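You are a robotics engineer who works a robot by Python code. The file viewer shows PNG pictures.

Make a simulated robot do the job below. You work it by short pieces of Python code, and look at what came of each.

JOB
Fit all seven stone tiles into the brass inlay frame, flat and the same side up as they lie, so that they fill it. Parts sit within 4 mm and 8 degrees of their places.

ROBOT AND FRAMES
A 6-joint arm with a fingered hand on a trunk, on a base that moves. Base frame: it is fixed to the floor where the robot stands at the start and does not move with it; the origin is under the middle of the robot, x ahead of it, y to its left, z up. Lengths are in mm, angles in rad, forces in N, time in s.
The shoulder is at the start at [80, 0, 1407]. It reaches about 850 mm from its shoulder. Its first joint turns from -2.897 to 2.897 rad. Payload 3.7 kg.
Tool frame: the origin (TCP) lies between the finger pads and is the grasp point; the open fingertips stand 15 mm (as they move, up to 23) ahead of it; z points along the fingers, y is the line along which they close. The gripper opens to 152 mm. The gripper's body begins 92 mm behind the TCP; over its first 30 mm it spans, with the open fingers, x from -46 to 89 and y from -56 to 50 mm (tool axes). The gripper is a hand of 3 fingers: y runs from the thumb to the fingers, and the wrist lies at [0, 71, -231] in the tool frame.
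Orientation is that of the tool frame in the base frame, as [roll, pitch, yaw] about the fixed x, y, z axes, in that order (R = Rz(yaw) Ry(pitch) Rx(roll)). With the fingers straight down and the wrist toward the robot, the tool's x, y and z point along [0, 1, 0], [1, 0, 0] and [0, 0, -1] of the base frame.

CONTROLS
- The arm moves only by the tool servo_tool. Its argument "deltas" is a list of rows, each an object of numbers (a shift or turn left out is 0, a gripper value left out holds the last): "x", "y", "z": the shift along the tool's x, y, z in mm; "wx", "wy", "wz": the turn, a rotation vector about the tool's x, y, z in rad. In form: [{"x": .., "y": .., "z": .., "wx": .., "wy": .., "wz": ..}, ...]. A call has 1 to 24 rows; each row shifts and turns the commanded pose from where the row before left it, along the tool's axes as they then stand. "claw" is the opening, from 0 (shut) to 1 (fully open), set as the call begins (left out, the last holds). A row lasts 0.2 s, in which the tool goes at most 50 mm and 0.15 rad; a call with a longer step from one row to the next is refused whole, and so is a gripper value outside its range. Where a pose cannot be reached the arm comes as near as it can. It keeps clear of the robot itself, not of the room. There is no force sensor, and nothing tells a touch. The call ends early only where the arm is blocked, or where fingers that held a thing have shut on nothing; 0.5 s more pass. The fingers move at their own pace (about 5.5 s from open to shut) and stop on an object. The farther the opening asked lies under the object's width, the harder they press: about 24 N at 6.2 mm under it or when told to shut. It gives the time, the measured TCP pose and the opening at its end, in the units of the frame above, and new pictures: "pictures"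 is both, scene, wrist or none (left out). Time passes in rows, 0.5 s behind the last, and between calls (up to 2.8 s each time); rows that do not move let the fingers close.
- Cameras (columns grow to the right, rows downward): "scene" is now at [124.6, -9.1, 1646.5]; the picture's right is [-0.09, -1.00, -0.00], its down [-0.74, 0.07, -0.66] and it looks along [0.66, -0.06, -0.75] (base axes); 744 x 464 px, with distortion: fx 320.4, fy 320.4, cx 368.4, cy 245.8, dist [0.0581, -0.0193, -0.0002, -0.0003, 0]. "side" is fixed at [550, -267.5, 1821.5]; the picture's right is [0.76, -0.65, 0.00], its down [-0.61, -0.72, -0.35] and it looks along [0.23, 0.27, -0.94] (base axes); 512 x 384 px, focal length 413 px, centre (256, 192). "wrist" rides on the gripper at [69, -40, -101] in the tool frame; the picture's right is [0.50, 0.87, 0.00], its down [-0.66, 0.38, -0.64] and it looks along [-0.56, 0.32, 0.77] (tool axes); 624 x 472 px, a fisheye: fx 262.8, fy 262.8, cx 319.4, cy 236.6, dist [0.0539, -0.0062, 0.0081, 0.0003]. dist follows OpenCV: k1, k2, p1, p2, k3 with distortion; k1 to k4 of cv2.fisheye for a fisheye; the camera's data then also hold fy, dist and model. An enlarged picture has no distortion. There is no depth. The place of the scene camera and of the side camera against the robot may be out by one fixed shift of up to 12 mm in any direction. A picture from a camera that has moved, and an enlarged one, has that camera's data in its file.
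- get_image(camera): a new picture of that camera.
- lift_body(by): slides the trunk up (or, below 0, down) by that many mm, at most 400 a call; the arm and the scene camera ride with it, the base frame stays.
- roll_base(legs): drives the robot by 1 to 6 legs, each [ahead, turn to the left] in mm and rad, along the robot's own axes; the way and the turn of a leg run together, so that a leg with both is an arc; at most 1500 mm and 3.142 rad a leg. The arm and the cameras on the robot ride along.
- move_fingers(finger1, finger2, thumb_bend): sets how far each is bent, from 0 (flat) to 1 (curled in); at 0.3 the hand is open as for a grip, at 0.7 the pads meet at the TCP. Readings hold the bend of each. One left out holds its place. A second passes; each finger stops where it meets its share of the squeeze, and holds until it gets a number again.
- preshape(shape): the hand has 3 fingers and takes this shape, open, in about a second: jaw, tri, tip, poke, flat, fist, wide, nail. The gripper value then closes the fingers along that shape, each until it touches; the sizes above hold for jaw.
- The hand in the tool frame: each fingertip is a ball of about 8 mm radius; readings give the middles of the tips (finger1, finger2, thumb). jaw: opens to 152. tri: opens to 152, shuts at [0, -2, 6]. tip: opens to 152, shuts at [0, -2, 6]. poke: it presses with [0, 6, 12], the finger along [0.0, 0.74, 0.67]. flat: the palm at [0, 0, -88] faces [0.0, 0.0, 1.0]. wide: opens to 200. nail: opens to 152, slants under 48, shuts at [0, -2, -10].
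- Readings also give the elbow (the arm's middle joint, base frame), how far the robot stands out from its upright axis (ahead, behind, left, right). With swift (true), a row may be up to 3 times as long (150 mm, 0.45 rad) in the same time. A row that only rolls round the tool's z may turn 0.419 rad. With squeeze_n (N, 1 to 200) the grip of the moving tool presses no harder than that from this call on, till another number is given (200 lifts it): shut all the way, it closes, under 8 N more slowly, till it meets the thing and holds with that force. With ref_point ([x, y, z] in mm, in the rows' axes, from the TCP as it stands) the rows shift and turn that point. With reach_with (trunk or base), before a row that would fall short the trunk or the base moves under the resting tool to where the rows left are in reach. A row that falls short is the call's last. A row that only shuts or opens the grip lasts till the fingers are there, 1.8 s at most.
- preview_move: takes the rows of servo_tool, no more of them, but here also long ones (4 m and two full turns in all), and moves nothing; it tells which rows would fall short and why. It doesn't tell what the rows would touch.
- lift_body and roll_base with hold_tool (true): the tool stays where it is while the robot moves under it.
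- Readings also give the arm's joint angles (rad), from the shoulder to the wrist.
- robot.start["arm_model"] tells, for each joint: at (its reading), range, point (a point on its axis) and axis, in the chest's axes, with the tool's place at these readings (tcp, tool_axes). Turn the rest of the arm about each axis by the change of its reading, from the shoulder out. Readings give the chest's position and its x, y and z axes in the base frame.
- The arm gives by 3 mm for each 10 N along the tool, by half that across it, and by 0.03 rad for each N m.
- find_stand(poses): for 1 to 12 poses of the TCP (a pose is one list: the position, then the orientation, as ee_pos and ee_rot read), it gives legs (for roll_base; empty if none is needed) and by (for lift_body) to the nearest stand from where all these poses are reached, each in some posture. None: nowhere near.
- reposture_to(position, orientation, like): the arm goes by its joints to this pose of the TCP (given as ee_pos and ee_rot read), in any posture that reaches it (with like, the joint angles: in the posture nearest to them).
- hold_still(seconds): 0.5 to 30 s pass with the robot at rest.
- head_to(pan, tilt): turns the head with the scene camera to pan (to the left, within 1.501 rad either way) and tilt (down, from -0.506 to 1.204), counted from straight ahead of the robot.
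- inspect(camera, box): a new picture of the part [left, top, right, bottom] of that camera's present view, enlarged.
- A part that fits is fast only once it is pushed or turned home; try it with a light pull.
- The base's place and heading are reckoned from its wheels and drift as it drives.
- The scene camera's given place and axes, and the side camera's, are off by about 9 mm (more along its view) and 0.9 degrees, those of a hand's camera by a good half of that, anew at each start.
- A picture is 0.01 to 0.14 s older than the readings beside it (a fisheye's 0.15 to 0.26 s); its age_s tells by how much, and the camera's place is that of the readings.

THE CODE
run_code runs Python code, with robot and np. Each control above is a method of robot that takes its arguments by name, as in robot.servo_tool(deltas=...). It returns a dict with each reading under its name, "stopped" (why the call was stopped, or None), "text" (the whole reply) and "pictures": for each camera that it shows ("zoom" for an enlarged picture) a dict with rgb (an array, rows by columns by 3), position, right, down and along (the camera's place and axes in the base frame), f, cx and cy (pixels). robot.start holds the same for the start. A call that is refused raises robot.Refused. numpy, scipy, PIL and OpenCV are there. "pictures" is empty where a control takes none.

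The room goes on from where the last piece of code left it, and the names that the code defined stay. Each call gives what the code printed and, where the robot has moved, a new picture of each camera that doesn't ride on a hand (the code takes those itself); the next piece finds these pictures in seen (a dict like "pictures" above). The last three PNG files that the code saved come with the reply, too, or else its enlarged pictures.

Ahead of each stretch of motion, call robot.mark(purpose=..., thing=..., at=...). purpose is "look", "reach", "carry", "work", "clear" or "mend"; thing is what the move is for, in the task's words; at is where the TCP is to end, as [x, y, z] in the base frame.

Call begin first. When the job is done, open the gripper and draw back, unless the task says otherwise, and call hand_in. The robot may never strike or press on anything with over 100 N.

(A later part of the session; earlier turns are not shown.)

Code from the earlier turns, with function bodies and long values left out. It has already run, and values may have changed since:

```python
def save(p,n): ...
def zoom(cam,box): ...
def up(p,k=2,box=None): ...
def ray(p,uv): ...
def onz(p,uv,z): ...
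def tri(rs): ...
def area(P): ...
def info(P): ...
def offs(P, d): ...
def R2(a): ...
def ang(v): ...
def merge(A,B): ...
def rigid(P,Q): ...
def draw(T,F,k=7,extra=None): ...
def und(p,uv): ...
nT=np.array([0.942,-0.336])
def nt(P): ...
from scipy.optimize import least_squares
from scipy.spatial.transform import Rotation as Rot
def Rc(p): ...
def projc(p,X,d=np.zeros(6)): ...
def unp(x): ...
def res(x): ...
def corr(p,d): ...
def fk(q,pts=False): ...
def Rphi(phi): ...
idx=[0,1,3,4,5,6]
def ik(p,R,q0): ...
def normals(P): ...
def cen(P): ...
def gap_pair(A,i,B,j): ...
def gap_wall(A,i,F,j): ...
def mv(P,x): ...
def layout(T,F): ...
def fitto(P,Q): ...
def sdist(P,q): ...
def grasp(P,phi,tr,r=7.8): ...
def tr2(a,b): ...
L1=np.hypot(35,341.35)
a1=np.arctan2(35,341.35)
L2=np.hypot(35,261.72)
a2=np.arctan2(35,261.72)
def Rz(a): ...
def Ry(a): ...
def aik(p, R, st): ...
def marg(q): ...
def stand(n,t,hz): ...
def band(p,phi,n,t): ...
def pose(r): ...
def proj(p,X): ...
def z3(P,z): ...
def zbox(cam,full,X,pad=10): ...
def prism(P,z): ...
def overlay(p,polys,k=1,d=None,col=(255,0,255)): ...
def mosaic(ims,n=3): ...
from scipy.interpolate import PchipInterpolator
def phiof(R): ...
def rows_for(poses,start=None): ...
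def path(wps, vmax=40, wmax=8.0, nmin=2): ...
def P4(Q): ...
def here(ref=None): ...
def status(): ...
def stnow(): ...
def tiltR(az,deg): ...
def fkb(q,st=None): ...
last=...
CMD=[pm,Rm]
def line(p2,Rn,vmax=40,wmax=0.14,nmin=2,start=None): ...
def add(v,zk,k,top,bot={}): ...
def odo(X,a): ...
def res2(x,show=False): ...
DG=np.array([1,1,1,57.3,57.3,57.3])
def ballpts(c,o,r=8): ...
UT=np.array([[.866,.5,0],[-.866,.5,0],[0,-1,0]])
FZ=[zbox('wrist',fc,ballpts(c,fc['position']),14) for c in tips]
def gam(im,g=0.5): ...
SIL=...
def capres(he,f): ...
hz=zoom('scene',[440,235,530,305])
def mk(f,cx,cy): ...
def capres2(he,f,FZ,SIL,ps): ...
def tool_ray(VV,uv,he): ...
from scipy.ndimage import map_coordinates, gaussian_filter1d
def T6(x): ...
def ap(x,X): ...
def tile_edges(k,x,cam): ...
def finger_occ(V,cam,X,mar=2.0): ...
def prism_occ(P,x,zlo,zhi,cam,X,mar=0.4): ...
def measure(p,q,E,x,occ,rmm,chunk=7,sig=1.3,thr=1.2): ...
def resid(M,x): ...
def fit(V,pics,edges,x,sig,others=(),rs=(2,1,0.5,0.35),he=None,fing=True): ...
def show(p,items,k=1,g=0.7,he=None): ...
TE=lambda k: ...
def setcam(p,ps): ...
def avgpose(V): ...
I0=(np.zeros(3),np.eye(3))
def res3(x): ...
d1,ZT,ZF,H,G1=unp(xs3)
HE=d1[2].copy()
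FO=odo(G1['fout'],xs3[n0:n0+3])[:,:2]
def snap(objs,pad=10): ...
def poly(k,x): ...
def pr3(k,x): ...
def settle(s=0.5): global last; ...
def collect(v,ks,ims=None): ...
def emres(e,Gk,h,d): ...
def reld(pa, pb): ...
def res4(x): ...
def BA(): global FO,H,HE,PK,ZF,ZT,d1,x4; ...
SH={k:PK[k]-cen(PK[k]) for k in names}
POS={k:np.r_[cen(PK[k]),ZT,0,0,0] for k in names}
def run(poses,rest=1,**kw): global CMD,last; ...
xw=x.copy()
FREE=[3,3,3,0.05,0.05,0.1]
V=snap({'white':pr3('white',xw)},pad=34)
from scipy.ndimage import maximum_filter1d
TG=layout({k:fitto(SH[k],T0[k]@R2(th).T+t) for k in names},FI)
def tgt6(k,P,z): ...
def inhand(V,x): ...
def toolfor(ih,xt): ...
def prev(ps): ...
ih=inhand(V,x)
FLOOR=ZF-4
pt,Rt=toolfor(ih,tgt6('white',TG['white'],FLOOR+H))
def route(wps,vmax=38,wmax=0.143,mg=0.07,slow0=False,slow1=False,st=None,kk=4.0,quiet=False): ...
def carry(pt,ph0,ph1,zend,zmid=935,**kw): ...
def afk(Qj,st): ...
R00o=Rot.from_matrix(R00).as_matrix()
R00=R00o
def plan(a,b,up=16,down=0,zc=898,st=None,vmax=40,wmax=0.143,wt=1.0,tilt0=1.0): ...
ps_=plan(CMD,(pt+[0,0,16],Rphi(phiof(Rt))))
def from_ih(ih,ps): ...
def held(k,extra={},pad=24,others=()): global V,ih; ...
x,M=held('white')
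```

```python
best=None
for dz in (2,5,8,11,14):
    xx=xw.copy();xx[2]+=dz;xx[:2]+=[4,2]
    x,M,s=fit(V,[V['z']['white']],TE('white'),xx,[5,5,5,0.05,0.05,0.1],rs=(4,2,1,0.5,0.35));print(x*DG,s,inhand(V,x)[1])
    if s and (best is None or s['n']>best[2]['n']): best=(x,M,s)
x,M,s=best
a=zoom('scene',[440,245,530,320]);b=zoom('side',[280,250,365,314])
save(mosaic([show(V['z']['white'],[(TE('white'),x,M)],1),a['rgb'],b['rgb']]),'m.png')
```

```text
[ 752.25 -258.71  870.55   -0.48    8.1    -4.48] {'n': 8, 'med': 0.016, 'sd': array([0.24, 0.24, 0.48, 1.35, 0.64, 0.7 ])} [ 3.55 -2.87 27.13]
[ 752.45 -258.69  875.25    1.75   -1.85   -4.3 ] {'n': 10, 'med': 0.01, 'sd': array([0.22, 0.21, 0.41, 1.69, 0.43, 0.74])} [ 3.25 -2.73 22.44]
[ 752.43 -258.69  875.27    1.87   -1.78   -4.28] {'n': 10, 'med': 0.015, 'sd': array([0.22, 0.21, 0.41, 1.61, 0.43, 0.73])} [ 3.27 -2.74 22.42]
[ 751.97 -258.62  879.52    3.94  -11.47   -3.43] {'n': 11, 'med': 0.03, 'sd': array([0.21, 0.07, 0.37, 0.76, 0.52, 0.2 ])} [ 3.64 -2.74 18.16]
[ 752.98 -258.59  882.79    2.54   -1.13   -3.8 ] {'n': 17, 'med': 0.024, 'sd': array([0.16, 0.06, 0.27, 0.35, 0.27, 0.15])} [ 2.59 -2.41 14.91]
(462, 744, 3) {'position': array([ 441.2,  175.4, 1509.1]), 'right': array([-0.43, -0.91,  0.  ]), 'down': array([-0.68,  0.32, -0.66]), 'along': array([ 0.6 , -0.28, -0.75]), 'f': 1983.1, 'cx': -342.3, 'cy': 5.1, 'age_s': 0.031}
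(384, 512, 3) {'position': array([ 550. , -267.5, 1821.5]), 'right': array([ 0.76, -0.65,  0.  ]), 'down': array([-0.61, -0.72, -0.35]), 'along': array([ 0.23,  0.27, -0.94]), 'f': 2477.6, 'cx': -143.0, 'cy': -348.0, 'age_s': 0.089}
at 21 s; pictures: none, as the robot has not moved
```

View /workdir/runs/start0/m.png

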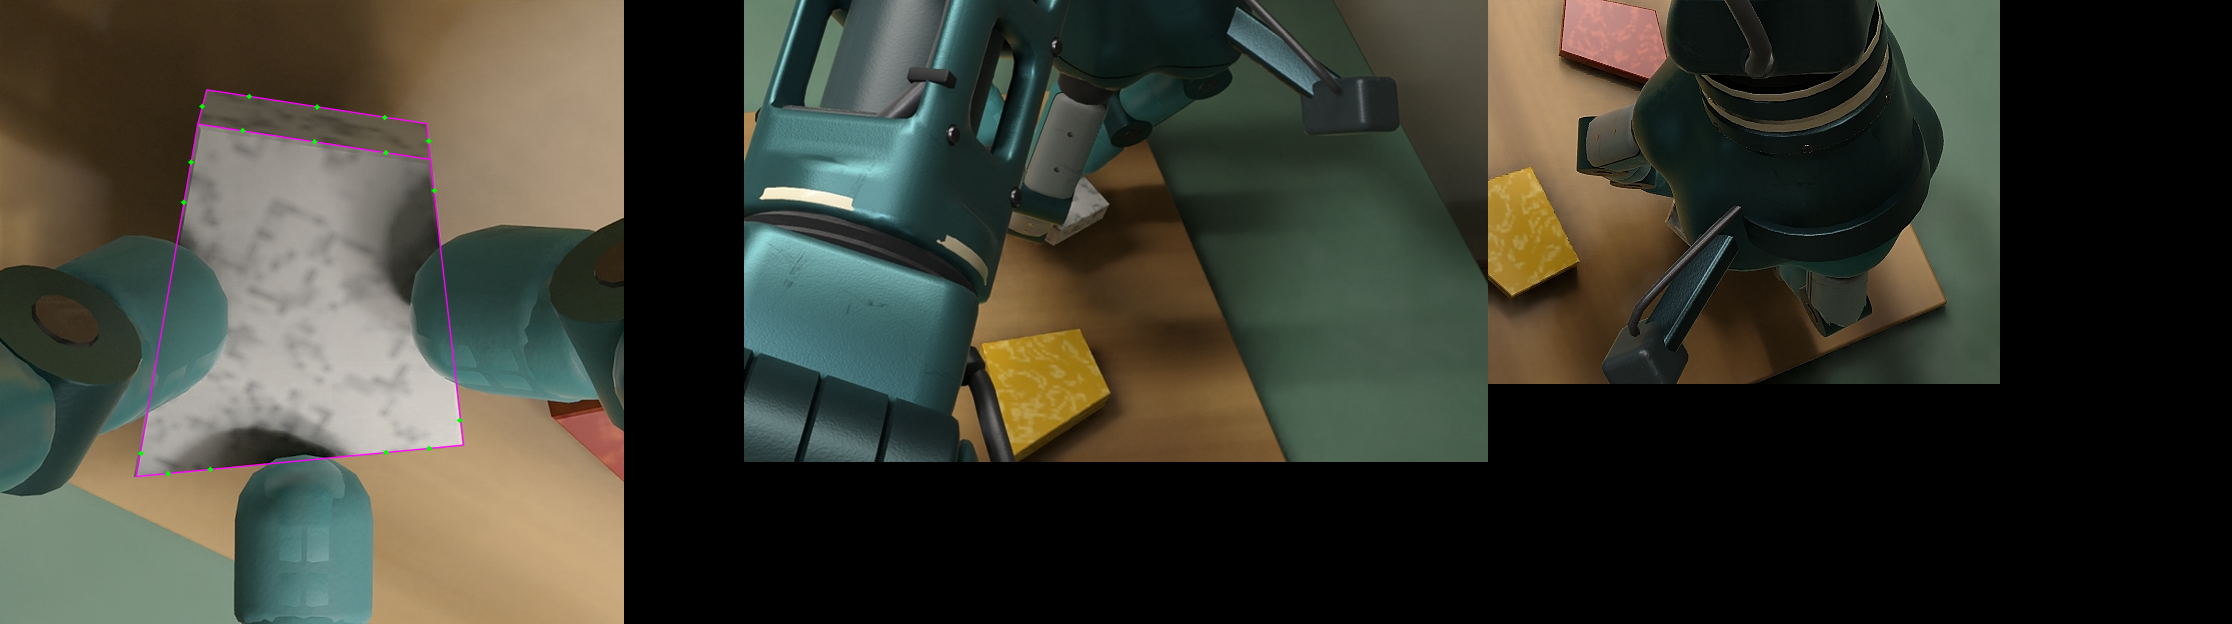

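```python
ih=inhand(V,x)
xa,Ma,sa=fit(V,[hz],TE('white'),POS['white'],[6,6,0.01,1e-4,1e-4,1e-4],rs=(0.3,),he=d1[1],fing=False)
print('earlier',proj(corr(hz,d1[1]),pr3('white',POS['white'])[[2,3,7]]),np.array([(740,630),(641,697),(632,728)])/2)
xn=from_ih(ih,V['avg']);print('now pred',proj(corr(a,d1[1]),pr3('white',xn)[[2,3,7]]))
save(gam(up(a,6,[260,140,420,270]),0.6),'m.png')
```

```text
earlier [[367.73 315.12]
 [319.49 349.68]
 [312.98 364.24]] [[370.  315. ]
 [320.5 348.5]
 [316.  364. ]]
now pred [[361.47 204.94]
 [313.24 232.49]
 [306.01 246.55]]
at 21 s; pictures: m.png
```

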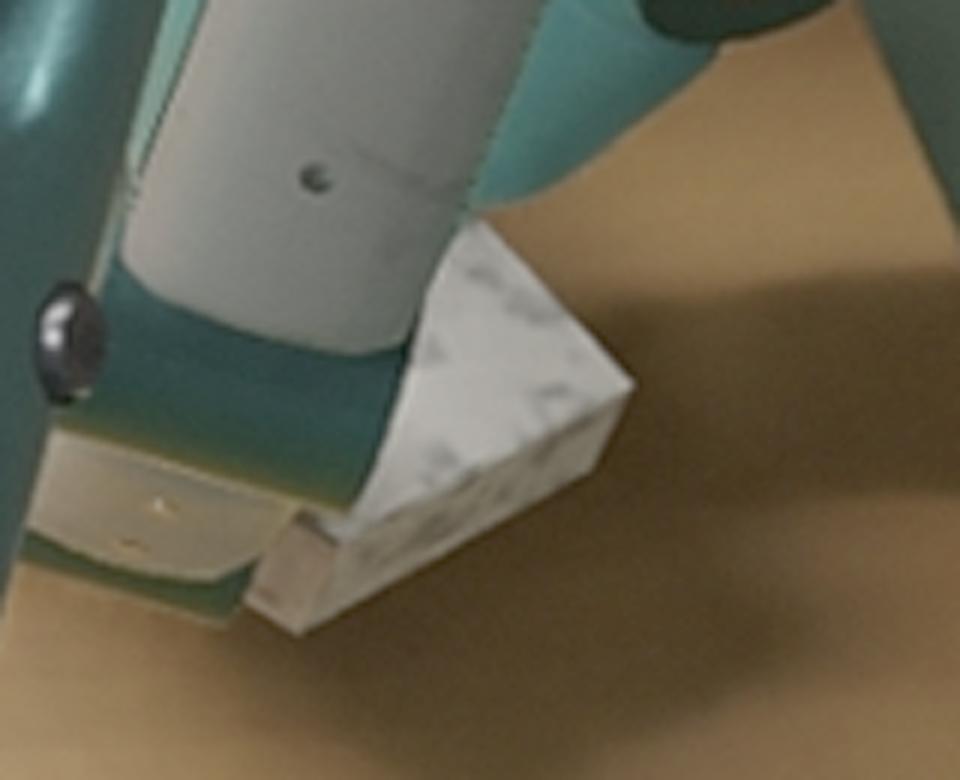

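```python
settle(1.0)
x,M=held('white');save(show(V['z']['white'],[(TE('white'),x,M)],1),'m.png')
```

```text
t 22.4 stop None p [ 755.9 -256.3  896.9] phi -105.31 err [ 0.18  0.74 -0.89] [-0.07  0.37  0.12] 
  gap 32.7 [0.63, 0.64, 0.62] [[20.2, 11.5, 5.1], [-17.4, 10.2, 3.7], [0.4, -20.6, 5.1]] 
  q [0.469, 0.84, 0.0, 1.1, -0.56, -1.527, -2.206] chest [328.0, 226.1, 1269.5]
held white in hand [ 2.51 -2.52 14.98] moved [-0.09 -0.12  0.07] [-0.05  0.56  0.19] tilt in hand [-1.47 -2.08] {'n': 17, 'med': 0.018, 'sd': array([0.16, 0.06, 0.27, 0.35, 0.27, 0.15])}
at 22 s; pictures: scene, side, m.png
```

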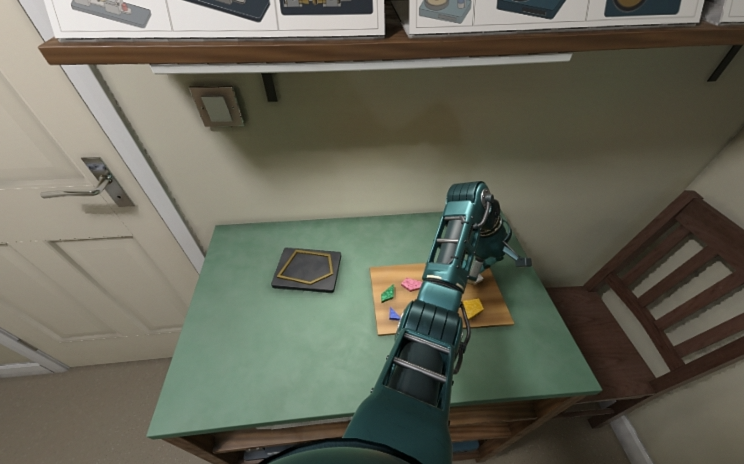

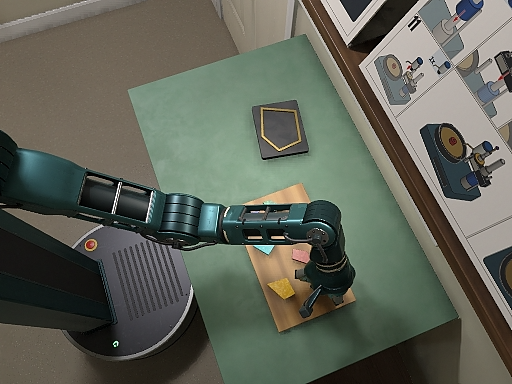

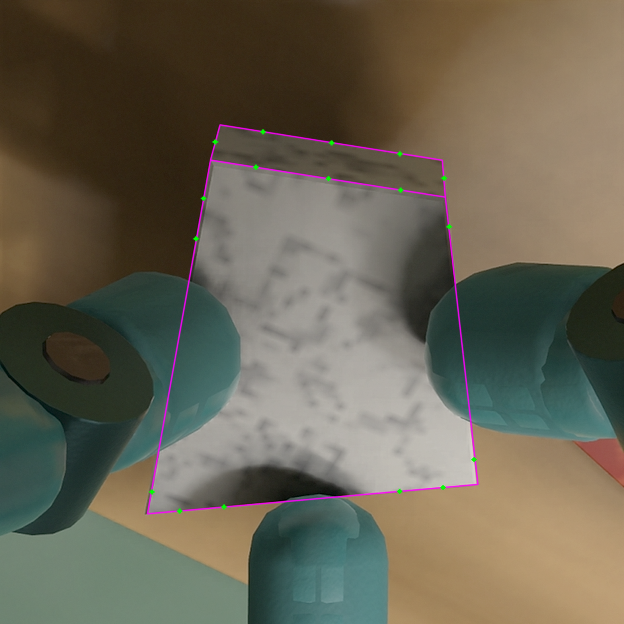

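```python
SILn=[np.array(v,float) for v in ([(586,268),(520,263),(480,272),(452,290),(433,316),(426,348),(430,378),(447,406),(480,425),(520,434)],[(318,495),(293,499),(272,510),(256,530),(249,560),(249,610),(343,499),(366,512),(381,532),(387,560),(387,610)],[(100,290),(122,275),(148,272),(178,277),(206,291),(228,311),(239,340),(239,372),(222,407),(190,432)])]
def cap1(p,uv,i,ps,x0,r=9.45):
    o_,d_=ray(corr(p,HE),uv);o_=ps[1].T@(o_-ps[0]);d_=d_@ps[1]
    def f(x):
        c=UT[i]*x[0]+[0,0,x[1]];ax=UT[i]*np.sin(x[2])-np.array([0,0,np.cos(x[2])]);X=c+np.outer(np.linspace(0,25,251),ax)
        return np.r_[np.linalg.norm(np.cross((X-o_)[None],d_[:,None]),axis=2).min(1)-r,(x[2]-0.6)*0.3]
    o=least_squares(f,x0);return o.x,np.round(np.std(o.fun),2)
Pt=z3(SH['white'],0)@ih[0].T+ih[1]
for i in range(3):
    xx,e=cap1(V['z']['white'],SILn[i],i,V['ps'],[23,7,0.6]);c=UT[i]*xx[0]
    loc=ih[0].T@(c+[0,0,xx[1]]-ih[1]);loc2=ih[0].T@(np.array(last['fingertips'][i])-ih[1])
    print(i,'free',cap1(FZ[i],SIL[i],i,I0,[38,8,.5]),'now',xx,e,'centre outside edge %.1f above %.1f'%(sdist(SH['white'],loc[:2]),loc[2]),'reading: %.1f %.1f'%(sdist(SH['white'],loc2[:2]),loc2[2]))
print(last['text'])
fc=corr(V['full'],HE);tips=V['ps'][0]+np.array(last['fingertips'])@V['ps'][1].T
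F2=[zbox('wrist',fc,ballpts(c-[0,0,4],fc['position']),14) for c in tips]
save(np.hstack([gam(z['rgb'],0.5) for z in F2]),'f2.png');save(up(V['full']),'w.png')
```

```text
0 free (array([37.99,  7.78,  0.7 ]), np.float64(0.13)) now [25.05  6.44  0.81] 0.11 centre outside edge 5.3 above 7.5 reading: 3.6 8.9
1 free (array([36.63,  6.6 ,  1.04]), np.float64(0.17)) now [23.19  7.6   0.97] 0.13 centre outside edge 5.1 above 7.4 reading: 2.2 11.3
2 free (array([38.75,  8.78,  0.33]), np.float64(0.17)) now [21.74  7.18  0.48] 0.19 centre outside edge 1.7 above 8.6 reading: 0.4 10.6
t: 22.4
ee_pos: [755.9, -256.3, 896.9]
ee_rot: [3.128, 0.023, 2.874]
finger_gap: 32.7
shape: jaw
bend: [0.63, 0.64, 0.62]
fingertips: [[20.2, 11.5, 5.1], [-17.4, 10.2, 3.7], [0.4, -20.6, 5.1]]
joint angles: [0.469, 0.84, 0.0, 1.1, -0.56, -1.527, -2.206]
elbow: [590.5, -2.7, 1069.4]
trunk travel left (down, up): [-630.0, 210.0]
robot x, y, heading: [327.7, 225.2, -0.345]
stands out: [626.0, 268.0, 304.0, 378.0]
chest position: [328.0, 226.1, 1269.5]
chest axes: [[0.9409, -0.3386, -0.0001], [0.3386, 0.9409, 0.0001], [0.0001, -0.0002, 1.0]]
head pan, tilt: [-0.094, 0.845]
at 22 s; pictures: f2.png, w.png
```

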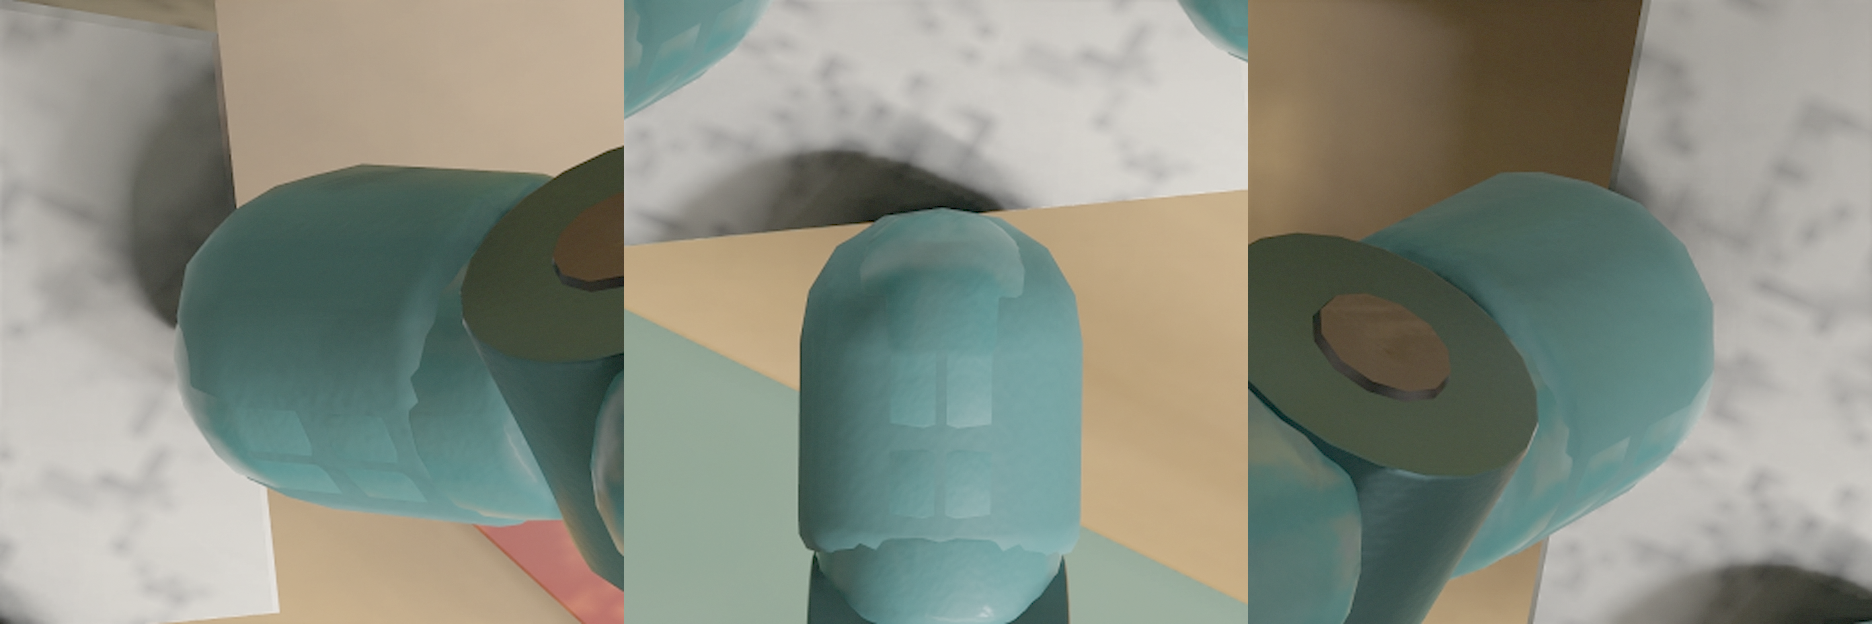

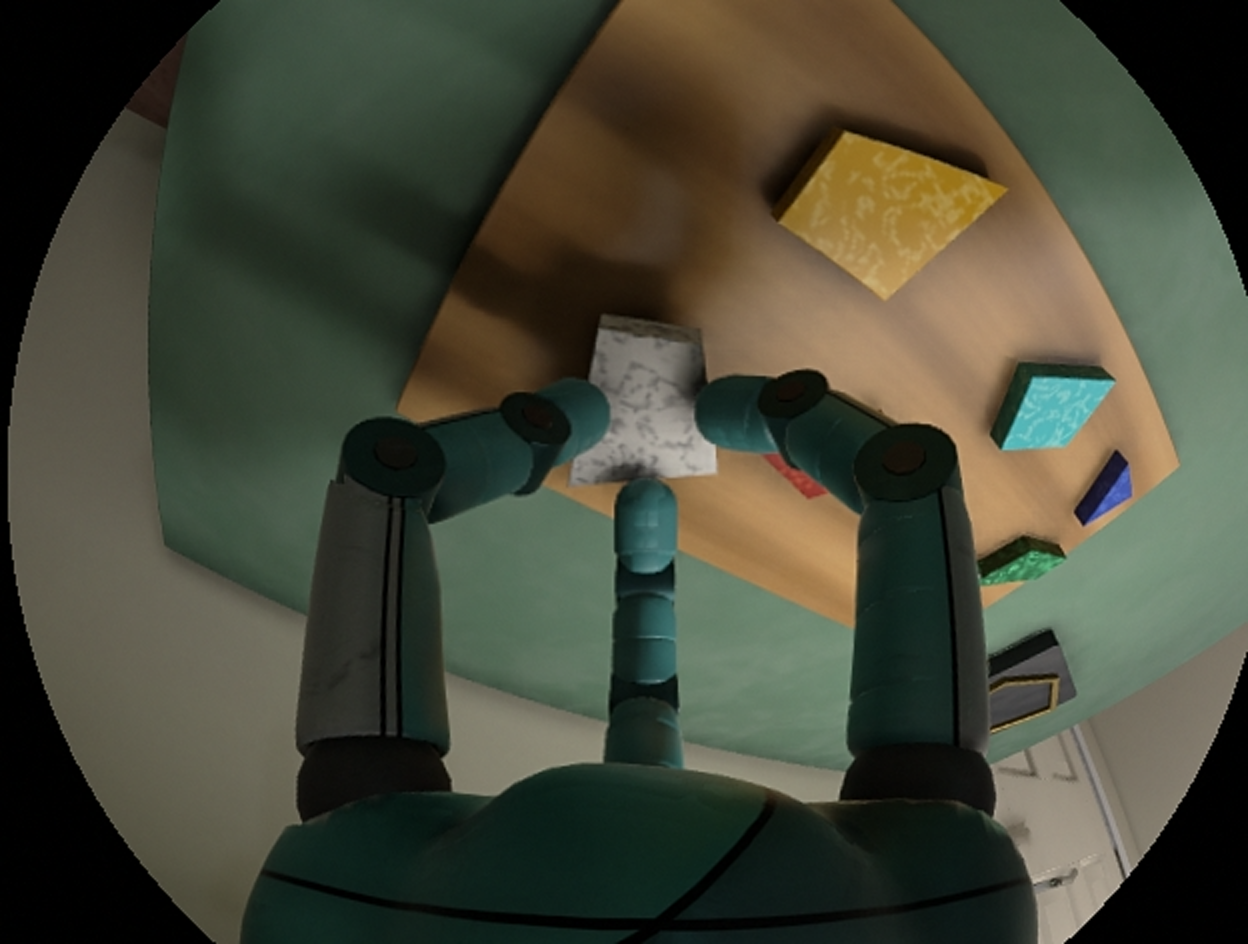

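```python
x,M=held('white');zA=robot.inspect(camera='wrist',box=[265,140,385,260])['pictures']['zoom']
settle(2.0)
x,M=held('white');zB=robot.inspect(camera='wrist',box=[265,140,385,260])['pictures']['zoom']
save(np.uint8(np.clip(128+4*(zB['rgb'].astype(int)-zA['rgb']),0,255)),'m.png')
```

```text
held white in hand [ 2.47 -2.52 15.07] moved [-0.03  0.01  0.09] [ 0.01  0.   -0.  ] tilt in hand [-1.48 -2.08] {'n': 17, 'med': 0.021, 'sd': array([0.16, 0.06, 0.27, 0.35, 0.26, 0.15])}
t 24.4 stop None p [ 755.9 -256.3  896.9] phi -105.31 err [ 0.18  0.74 -0.89] [-0.07  0.37  0.12] 
  gap 32.7 [0.63, 0.64, 0.62] [[20.2, 11.5, 5.1], [-17.4, 10.2, 3.7], [0.4, -20.6, 5.1]] 
  q [0.469, 0.84, 0.0, 1.1, -0.56, -1.527, -2.206] chest [328.0, 226.1, 1269.5]
held white in hand [ 2.47 -2.52 15.07] moved [ 0. -0. -0.] [ 0.01 -0.   -0.  ] tilt in hand [-1.47 -2.07] {'n': 17, 'med': 0.021, 'sd': array([0.16, 0.06, 0.27, 0.35, 0.26, 0.15])}
at 24 s; pictures: scene, side, m.png
```

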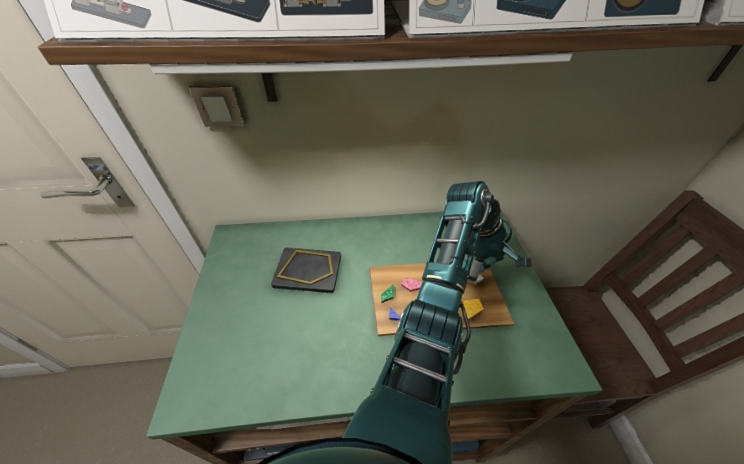

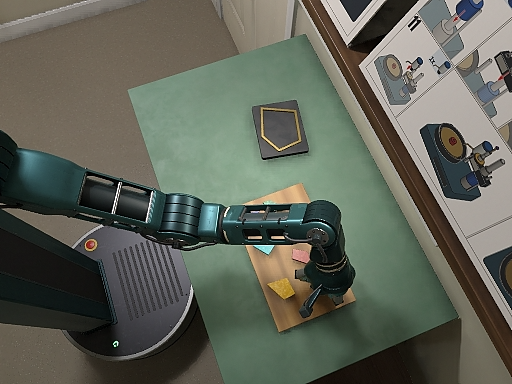

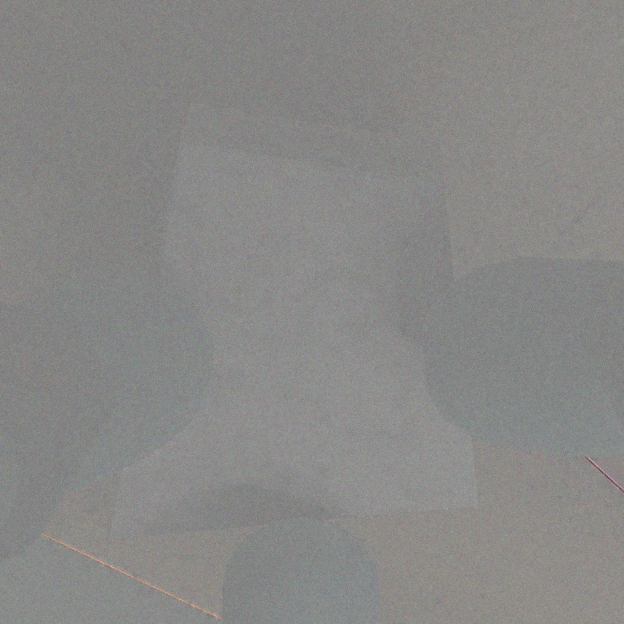

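```python
pt,Rt=toolfor(ih,tgt6('white',TG['white'],FLOOR+H))
ps_=plan(CMD,(pt+[0,0,14],Rt),up=0,zc=903)
if prev(ps_):
    robot.mark(purpose='carry',thing='white stone tile',at=list(map(float,pt)))
    run(ps_[:10],rest=0);x,M=held('white')
    if len(M)>12: run(ps_[10:],rest=3)
FS=FO-cen(FO);XF=np.r_[cen(FO),ZF,0,0,0]
def fobj(): 
    X=ap(XF,z3(FS,0));return {'F%d'%i:np.array([X[i]+[a,b,0] for a in (-22,22) for b in (-22,22)]) for i in range(5)}|{'F':X}
x,M=held('white',fobj())
save(up(V['full']),'w.png');save(mosaic([overlay(p,[ap(XF,z3(FS,0))]) for k,p in V['z'].items() if k[0]=='F']),'m.png')
```

```text
rows 30 max tilt 41 min margin 0.08 max n 950 wrist z 1178 end q [-0.04  0.81  0.    1.17  0.56 -1.49  2.37] 
 low [880 889 897 903 905 906 906 906 906 905 904 903 903 902 902 902 903 903 904 906 907 909 909 910 910 908 904 897 888 882]
every row is in reach
t 27.0 stop None p [ 900.5 -203.3  945.6] phi -170.53 err [ 0.58  1.1  -0.32] [-0.13  0.03  0.06] 
  gap 32.7 [0.63, 0.64, 0.62] [[20.0, 12.3, 3.3], [-17.4, 10.2, 3.7], [0.4, -20.6, 5.1]] 
  q [0.333, 0.967, 0.0, 0.993, -0.279, -1.899, -0.782] chest [327.8, 225.9, 1269.5]
held white in hand [ 2.08 -2.24 15.9 ] moved [-0.39  0.28  0.83] [ 0.25 -0.38  0.5 ] tilt in hand [-1.07 -1.84] {'n': 17, 'med': 0.03, 'sd': array([0.23, 0.18, 0.16, 0.29, 0.35, 0.2 ])}
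t: 28.1
ee_pos: [945.3, -165.4, 944.7]
ee_rot: [2.439, 0.056, 1.043]
finger_gap: 14.3
shape: jaw
bend: [0.64, 0.66, 0.67]
fingertips: [[16.9, 9.9, 6.4], [-14.3, 7.9, 6.2], [0.2, -13.9, 6.3]]
joint angles: [0.236, 0.969, 0.0, 0.97, -0.059, -1.929, -0.073]
elbow: [655.4, 34.1, 1101.1]
joints allow a turn about the tool's z of: [3.142, -2.967]
trunk travel left (down, up): [-630.0, 210.0]
robot x, y, heading: [327.7, 225.2, -0.345]
stands out: [744.0, 268.0, 304.0, 304.0]
chest position: [327.5, 226.3, 1269.3]
chest axes: [[0.9409, -0.3386, -0.0002], [0.3386, 0.9409, -0.0005], [0.0004, 0.0004, 1.0]]
head pan, tilt: [-0.094, 0.845]
stopped in row 5: the held thing left the tool; the commanded pose is now the measured one
t 28.1 stop stopped in row 5: the held thing left the tool; the commanded pose is now the measured one p [ 945.3 -165.4  944.7] phi 152.47 err [ -21.6  -255.36   40.48] [-50.51   0.68 112.1 ] 
  gap 14.3 [0.64, 0.66, 0.67] [[16.9, 9.9, 6.4], [-14.3, 7.9, 6.2], [0.2, -13.9, 6.3]] 
  q [0.236, 0.969, 0.0, 0.97, -0.059, -1.929, -0.073] chest [327.5, 226.3, 1269.3]
few edges
held white in hand [ 2.08 -2.24 15.9 ] moved [ 0. -0.  0.] [ 0. -0. -0.] tilt in hand [-1.07 -1.84] None
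at 28 s; pictures: scene, side, w.png, m.png
```

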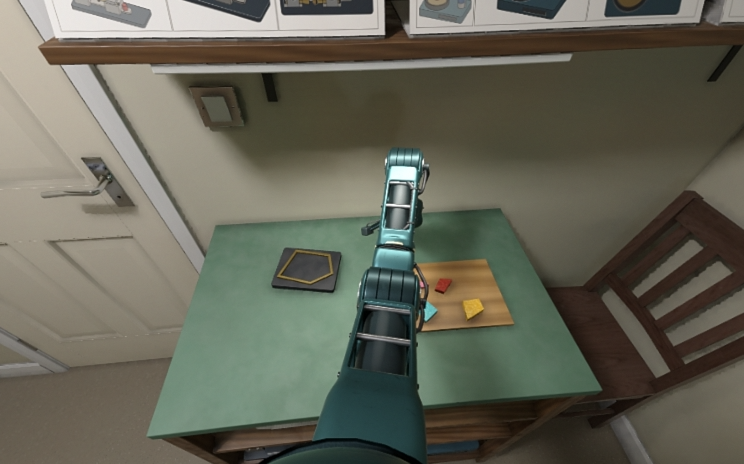

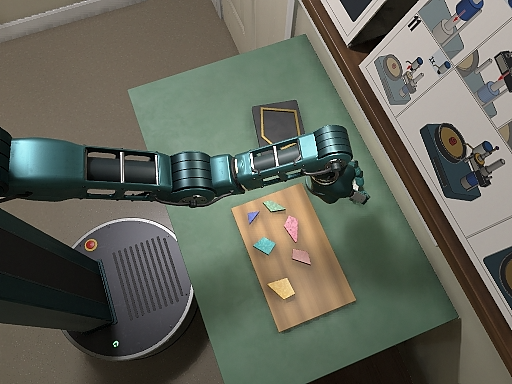

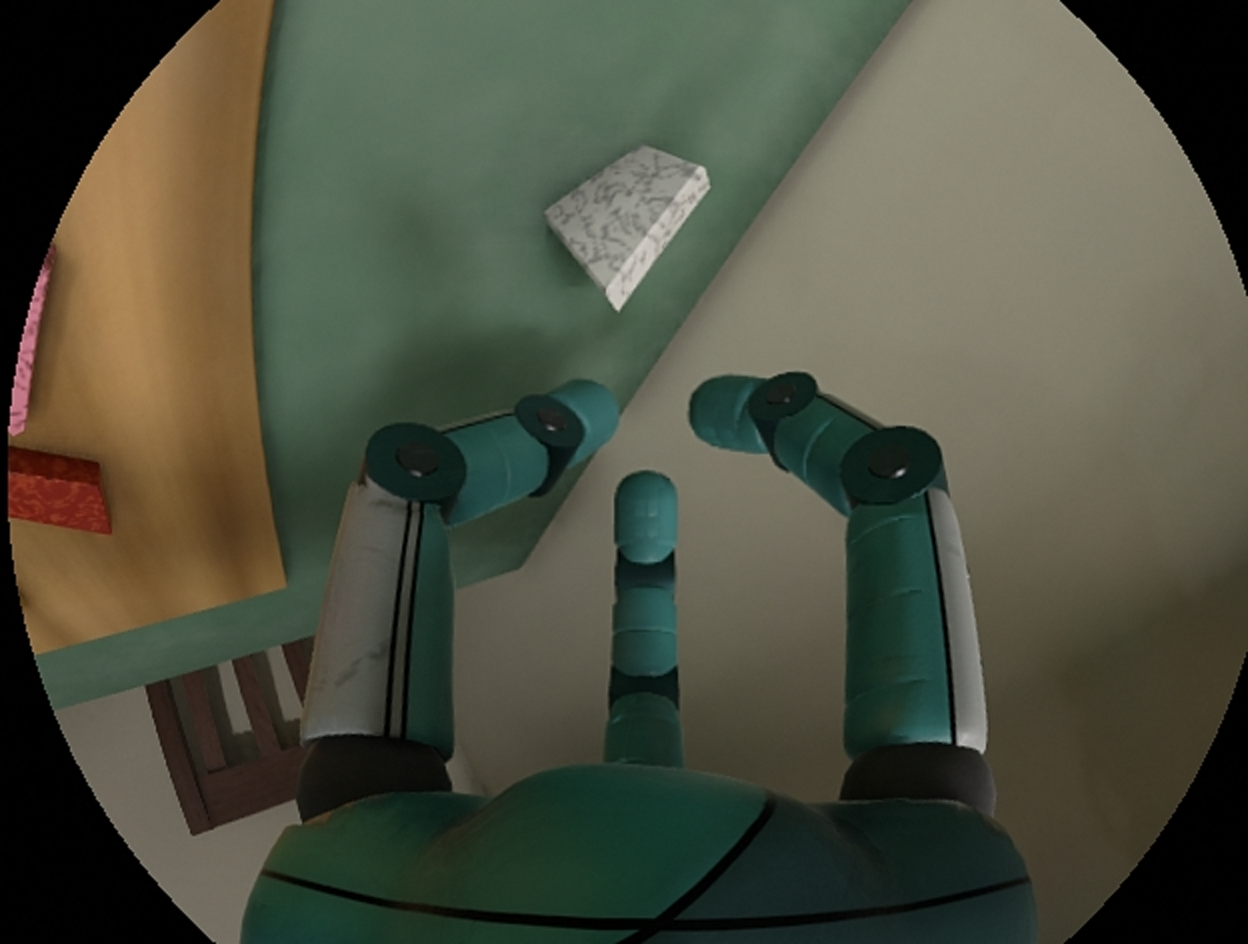

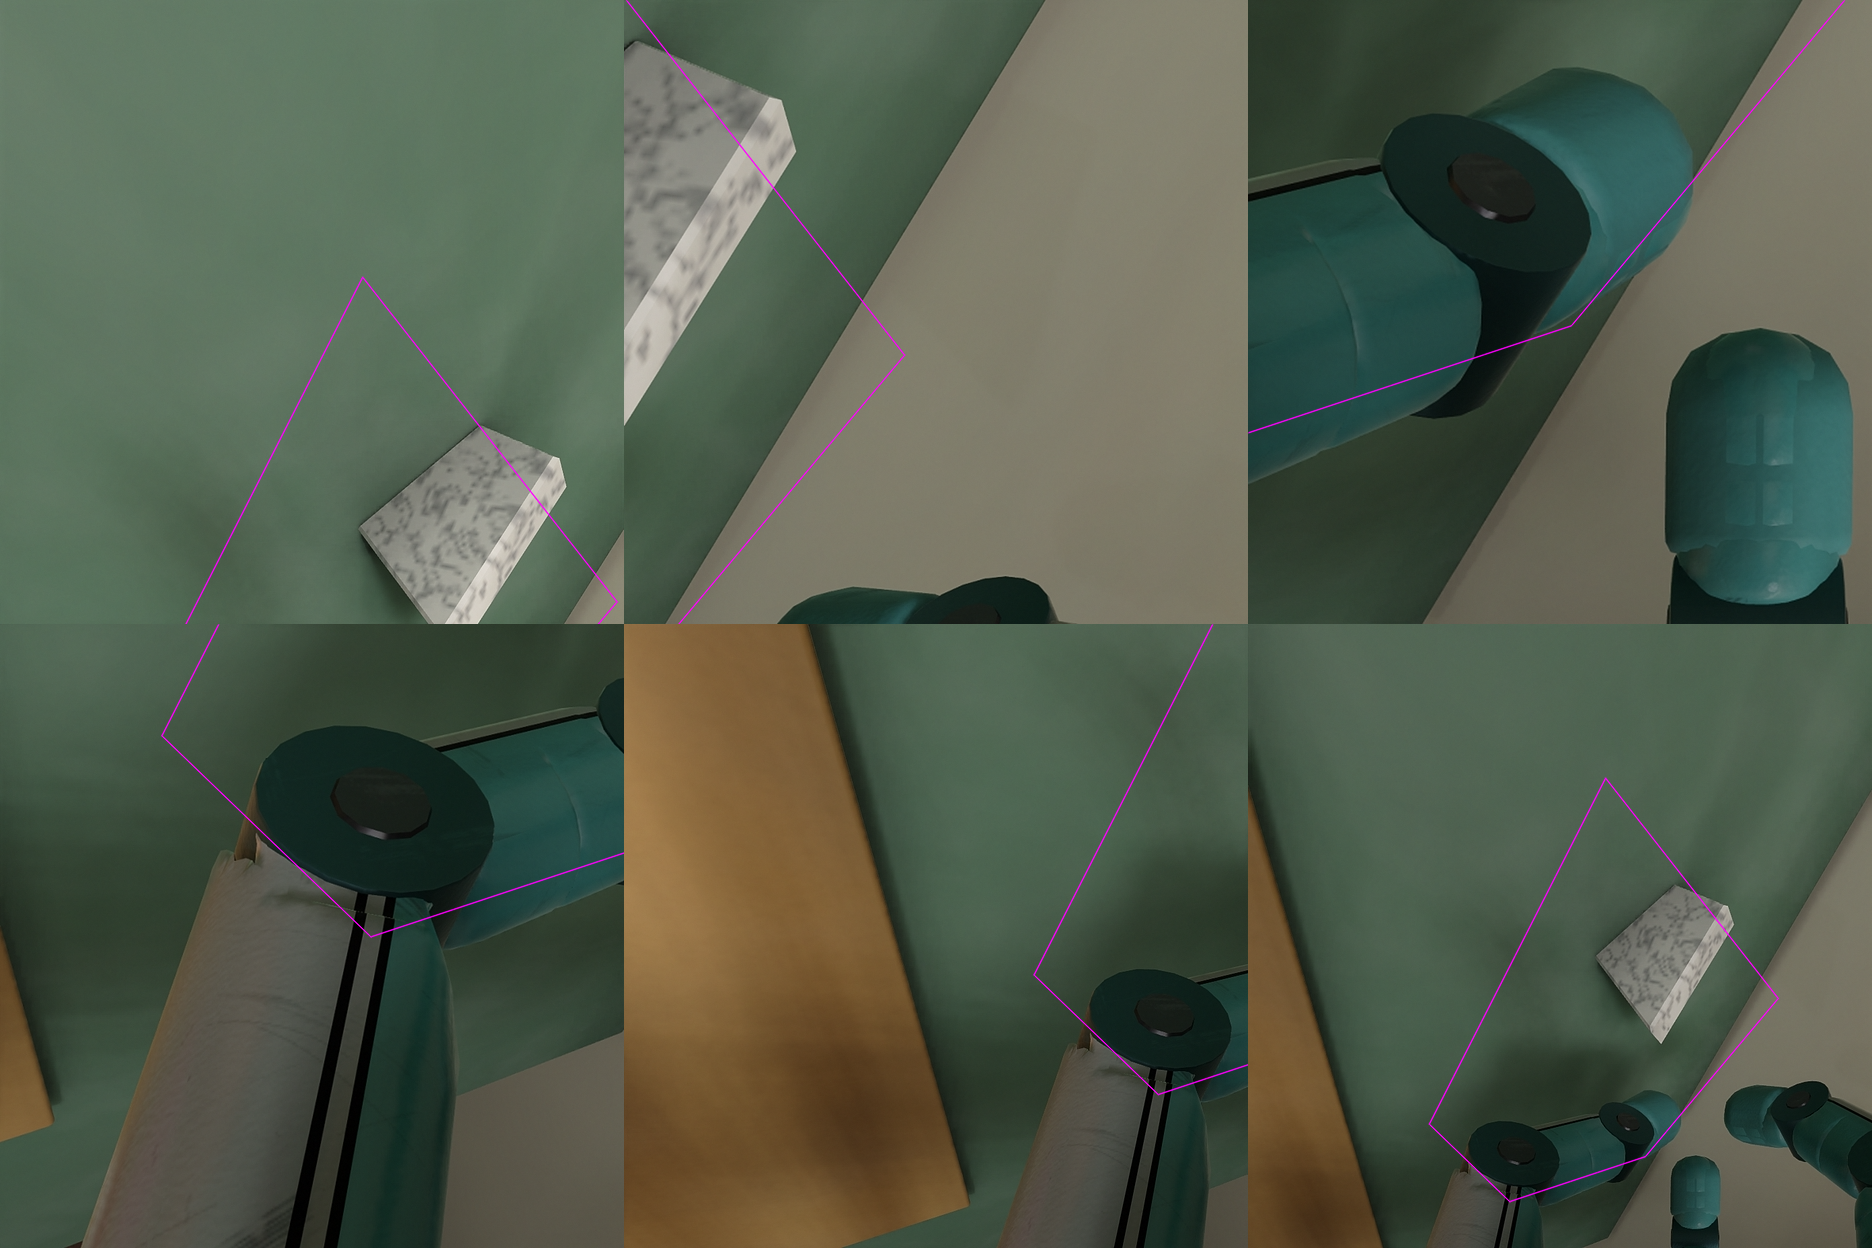

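```python
CMD=list(pose(last))
def run(poses,rest=1,**kw):
    global last,CMD
    poses=list(poses)+[poses[-1] if len(poses) else tuple(CMD)]*rest
    for i in range(0,len(poses),24):
        part=poses[i:i+24];last=robot.servo_tool(deltas=rows_for(part),**kw);CMD=[np.array(part[-1][0],float),part[-1][1]];kw={}
        if last['stopped']: print('STOPPED',last['stopped']);CMD=list(pose(last));break
    status();return last
robot.mark(purpose='mend',thing='white stone tile',at=list(map(float,CMD[0])))
settle(1.0)
V=snap({});save(up(V['full']),'w.png')
b=zoom('side',[315,160,400,224]);save(up(b),'m.png')
```

```text
t 29.2 stop None p [ 945.4 -165.4  944.6] phi 152.47 err [ 0.1  0.  -0.1] [0. 0. 0.] 
  gap 0.0 [0.69, 0.69, 0.7] [[7.8, 4.1, 6.8], [-7.2, 3.4, 6.6], [-0.4, -7.4, 7.1]] 
  q [0.236, 0.969, 0.0, 0.97, -0.059, -1.927, -0.073] chest [327.1, 225.9, 1269.3]
(384, 512, 3) {'position': array([ 550. , -267.5, 1821.5]), 'right': array([ 0.76, -0.65,  0.  ]), 'down': array([-0.61, -0.72, -0.35]), 'along': array([ 0.23,  0.27, -0.94]), 'f': 2477.6, 'cx': -353.0, 'cy': 192.0, 'age_s': 0.092}
at 29 s; pictures: scene, side, w.png, m.png
```

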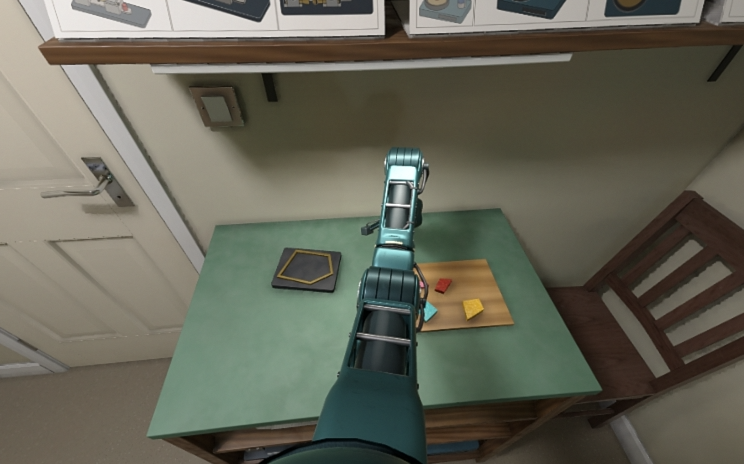

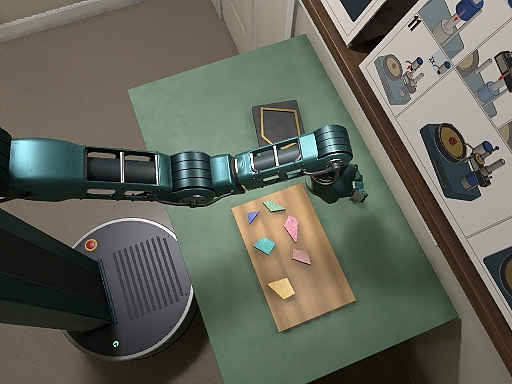

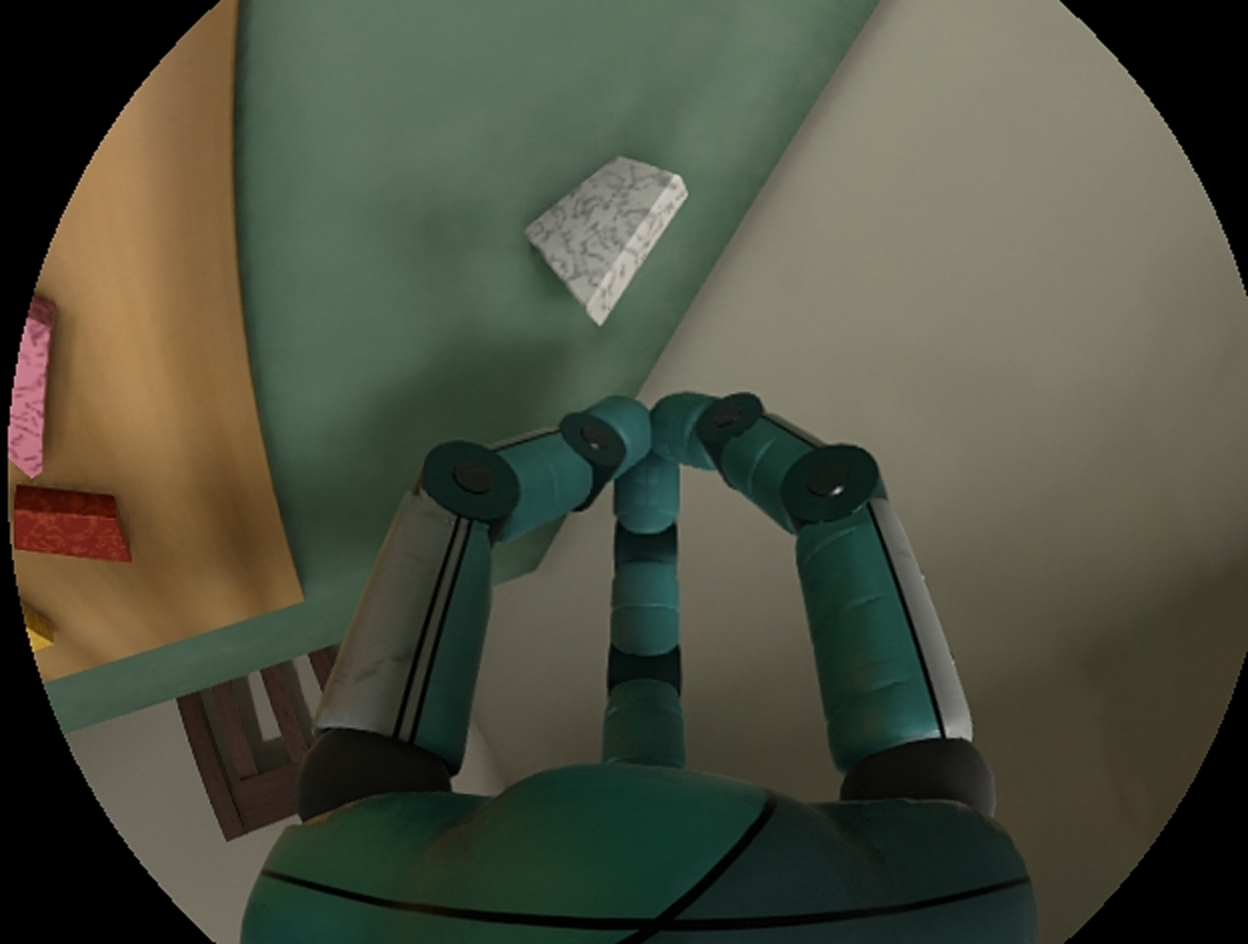

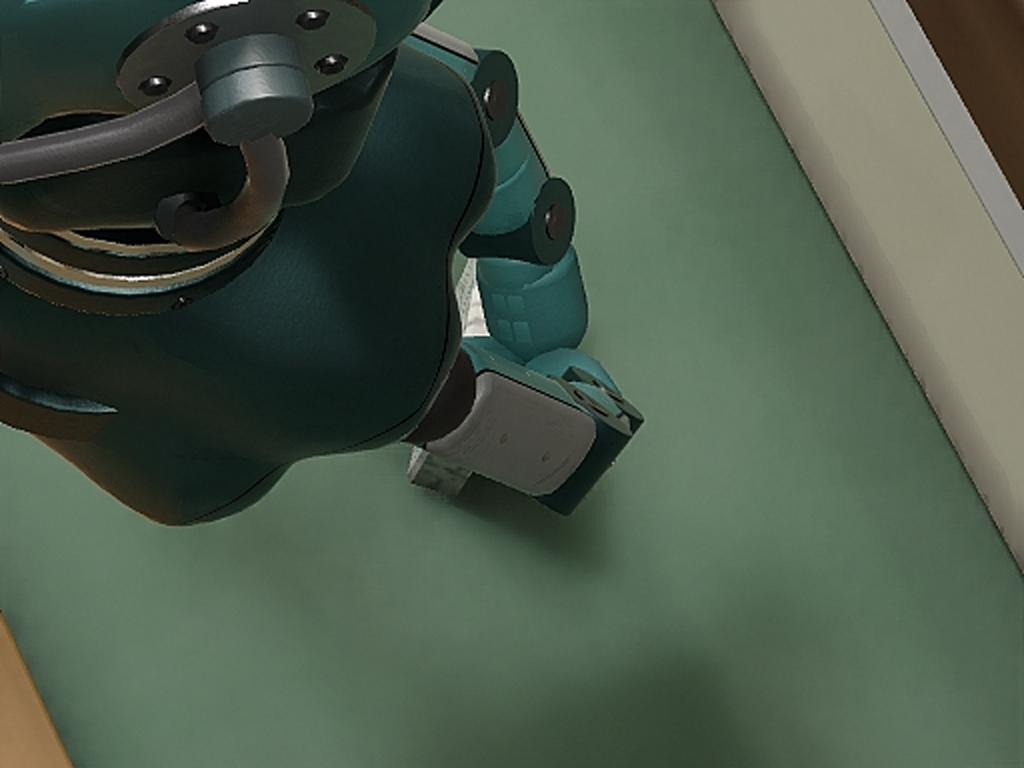

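```python
zw=setcam(robot.inspect(camera='wrist',box=[255,70,352,170])['pictures']['zoom'],V['ps']);save(gam(up(zw),0.7),'m.png')
Vd=V
zb=setcam(robot.inspect(camera='wrist',box=[60,150,200,340])['pictures']['zoom'],V['ps'])
```

```text
at 29 s; pictures: m.png
```

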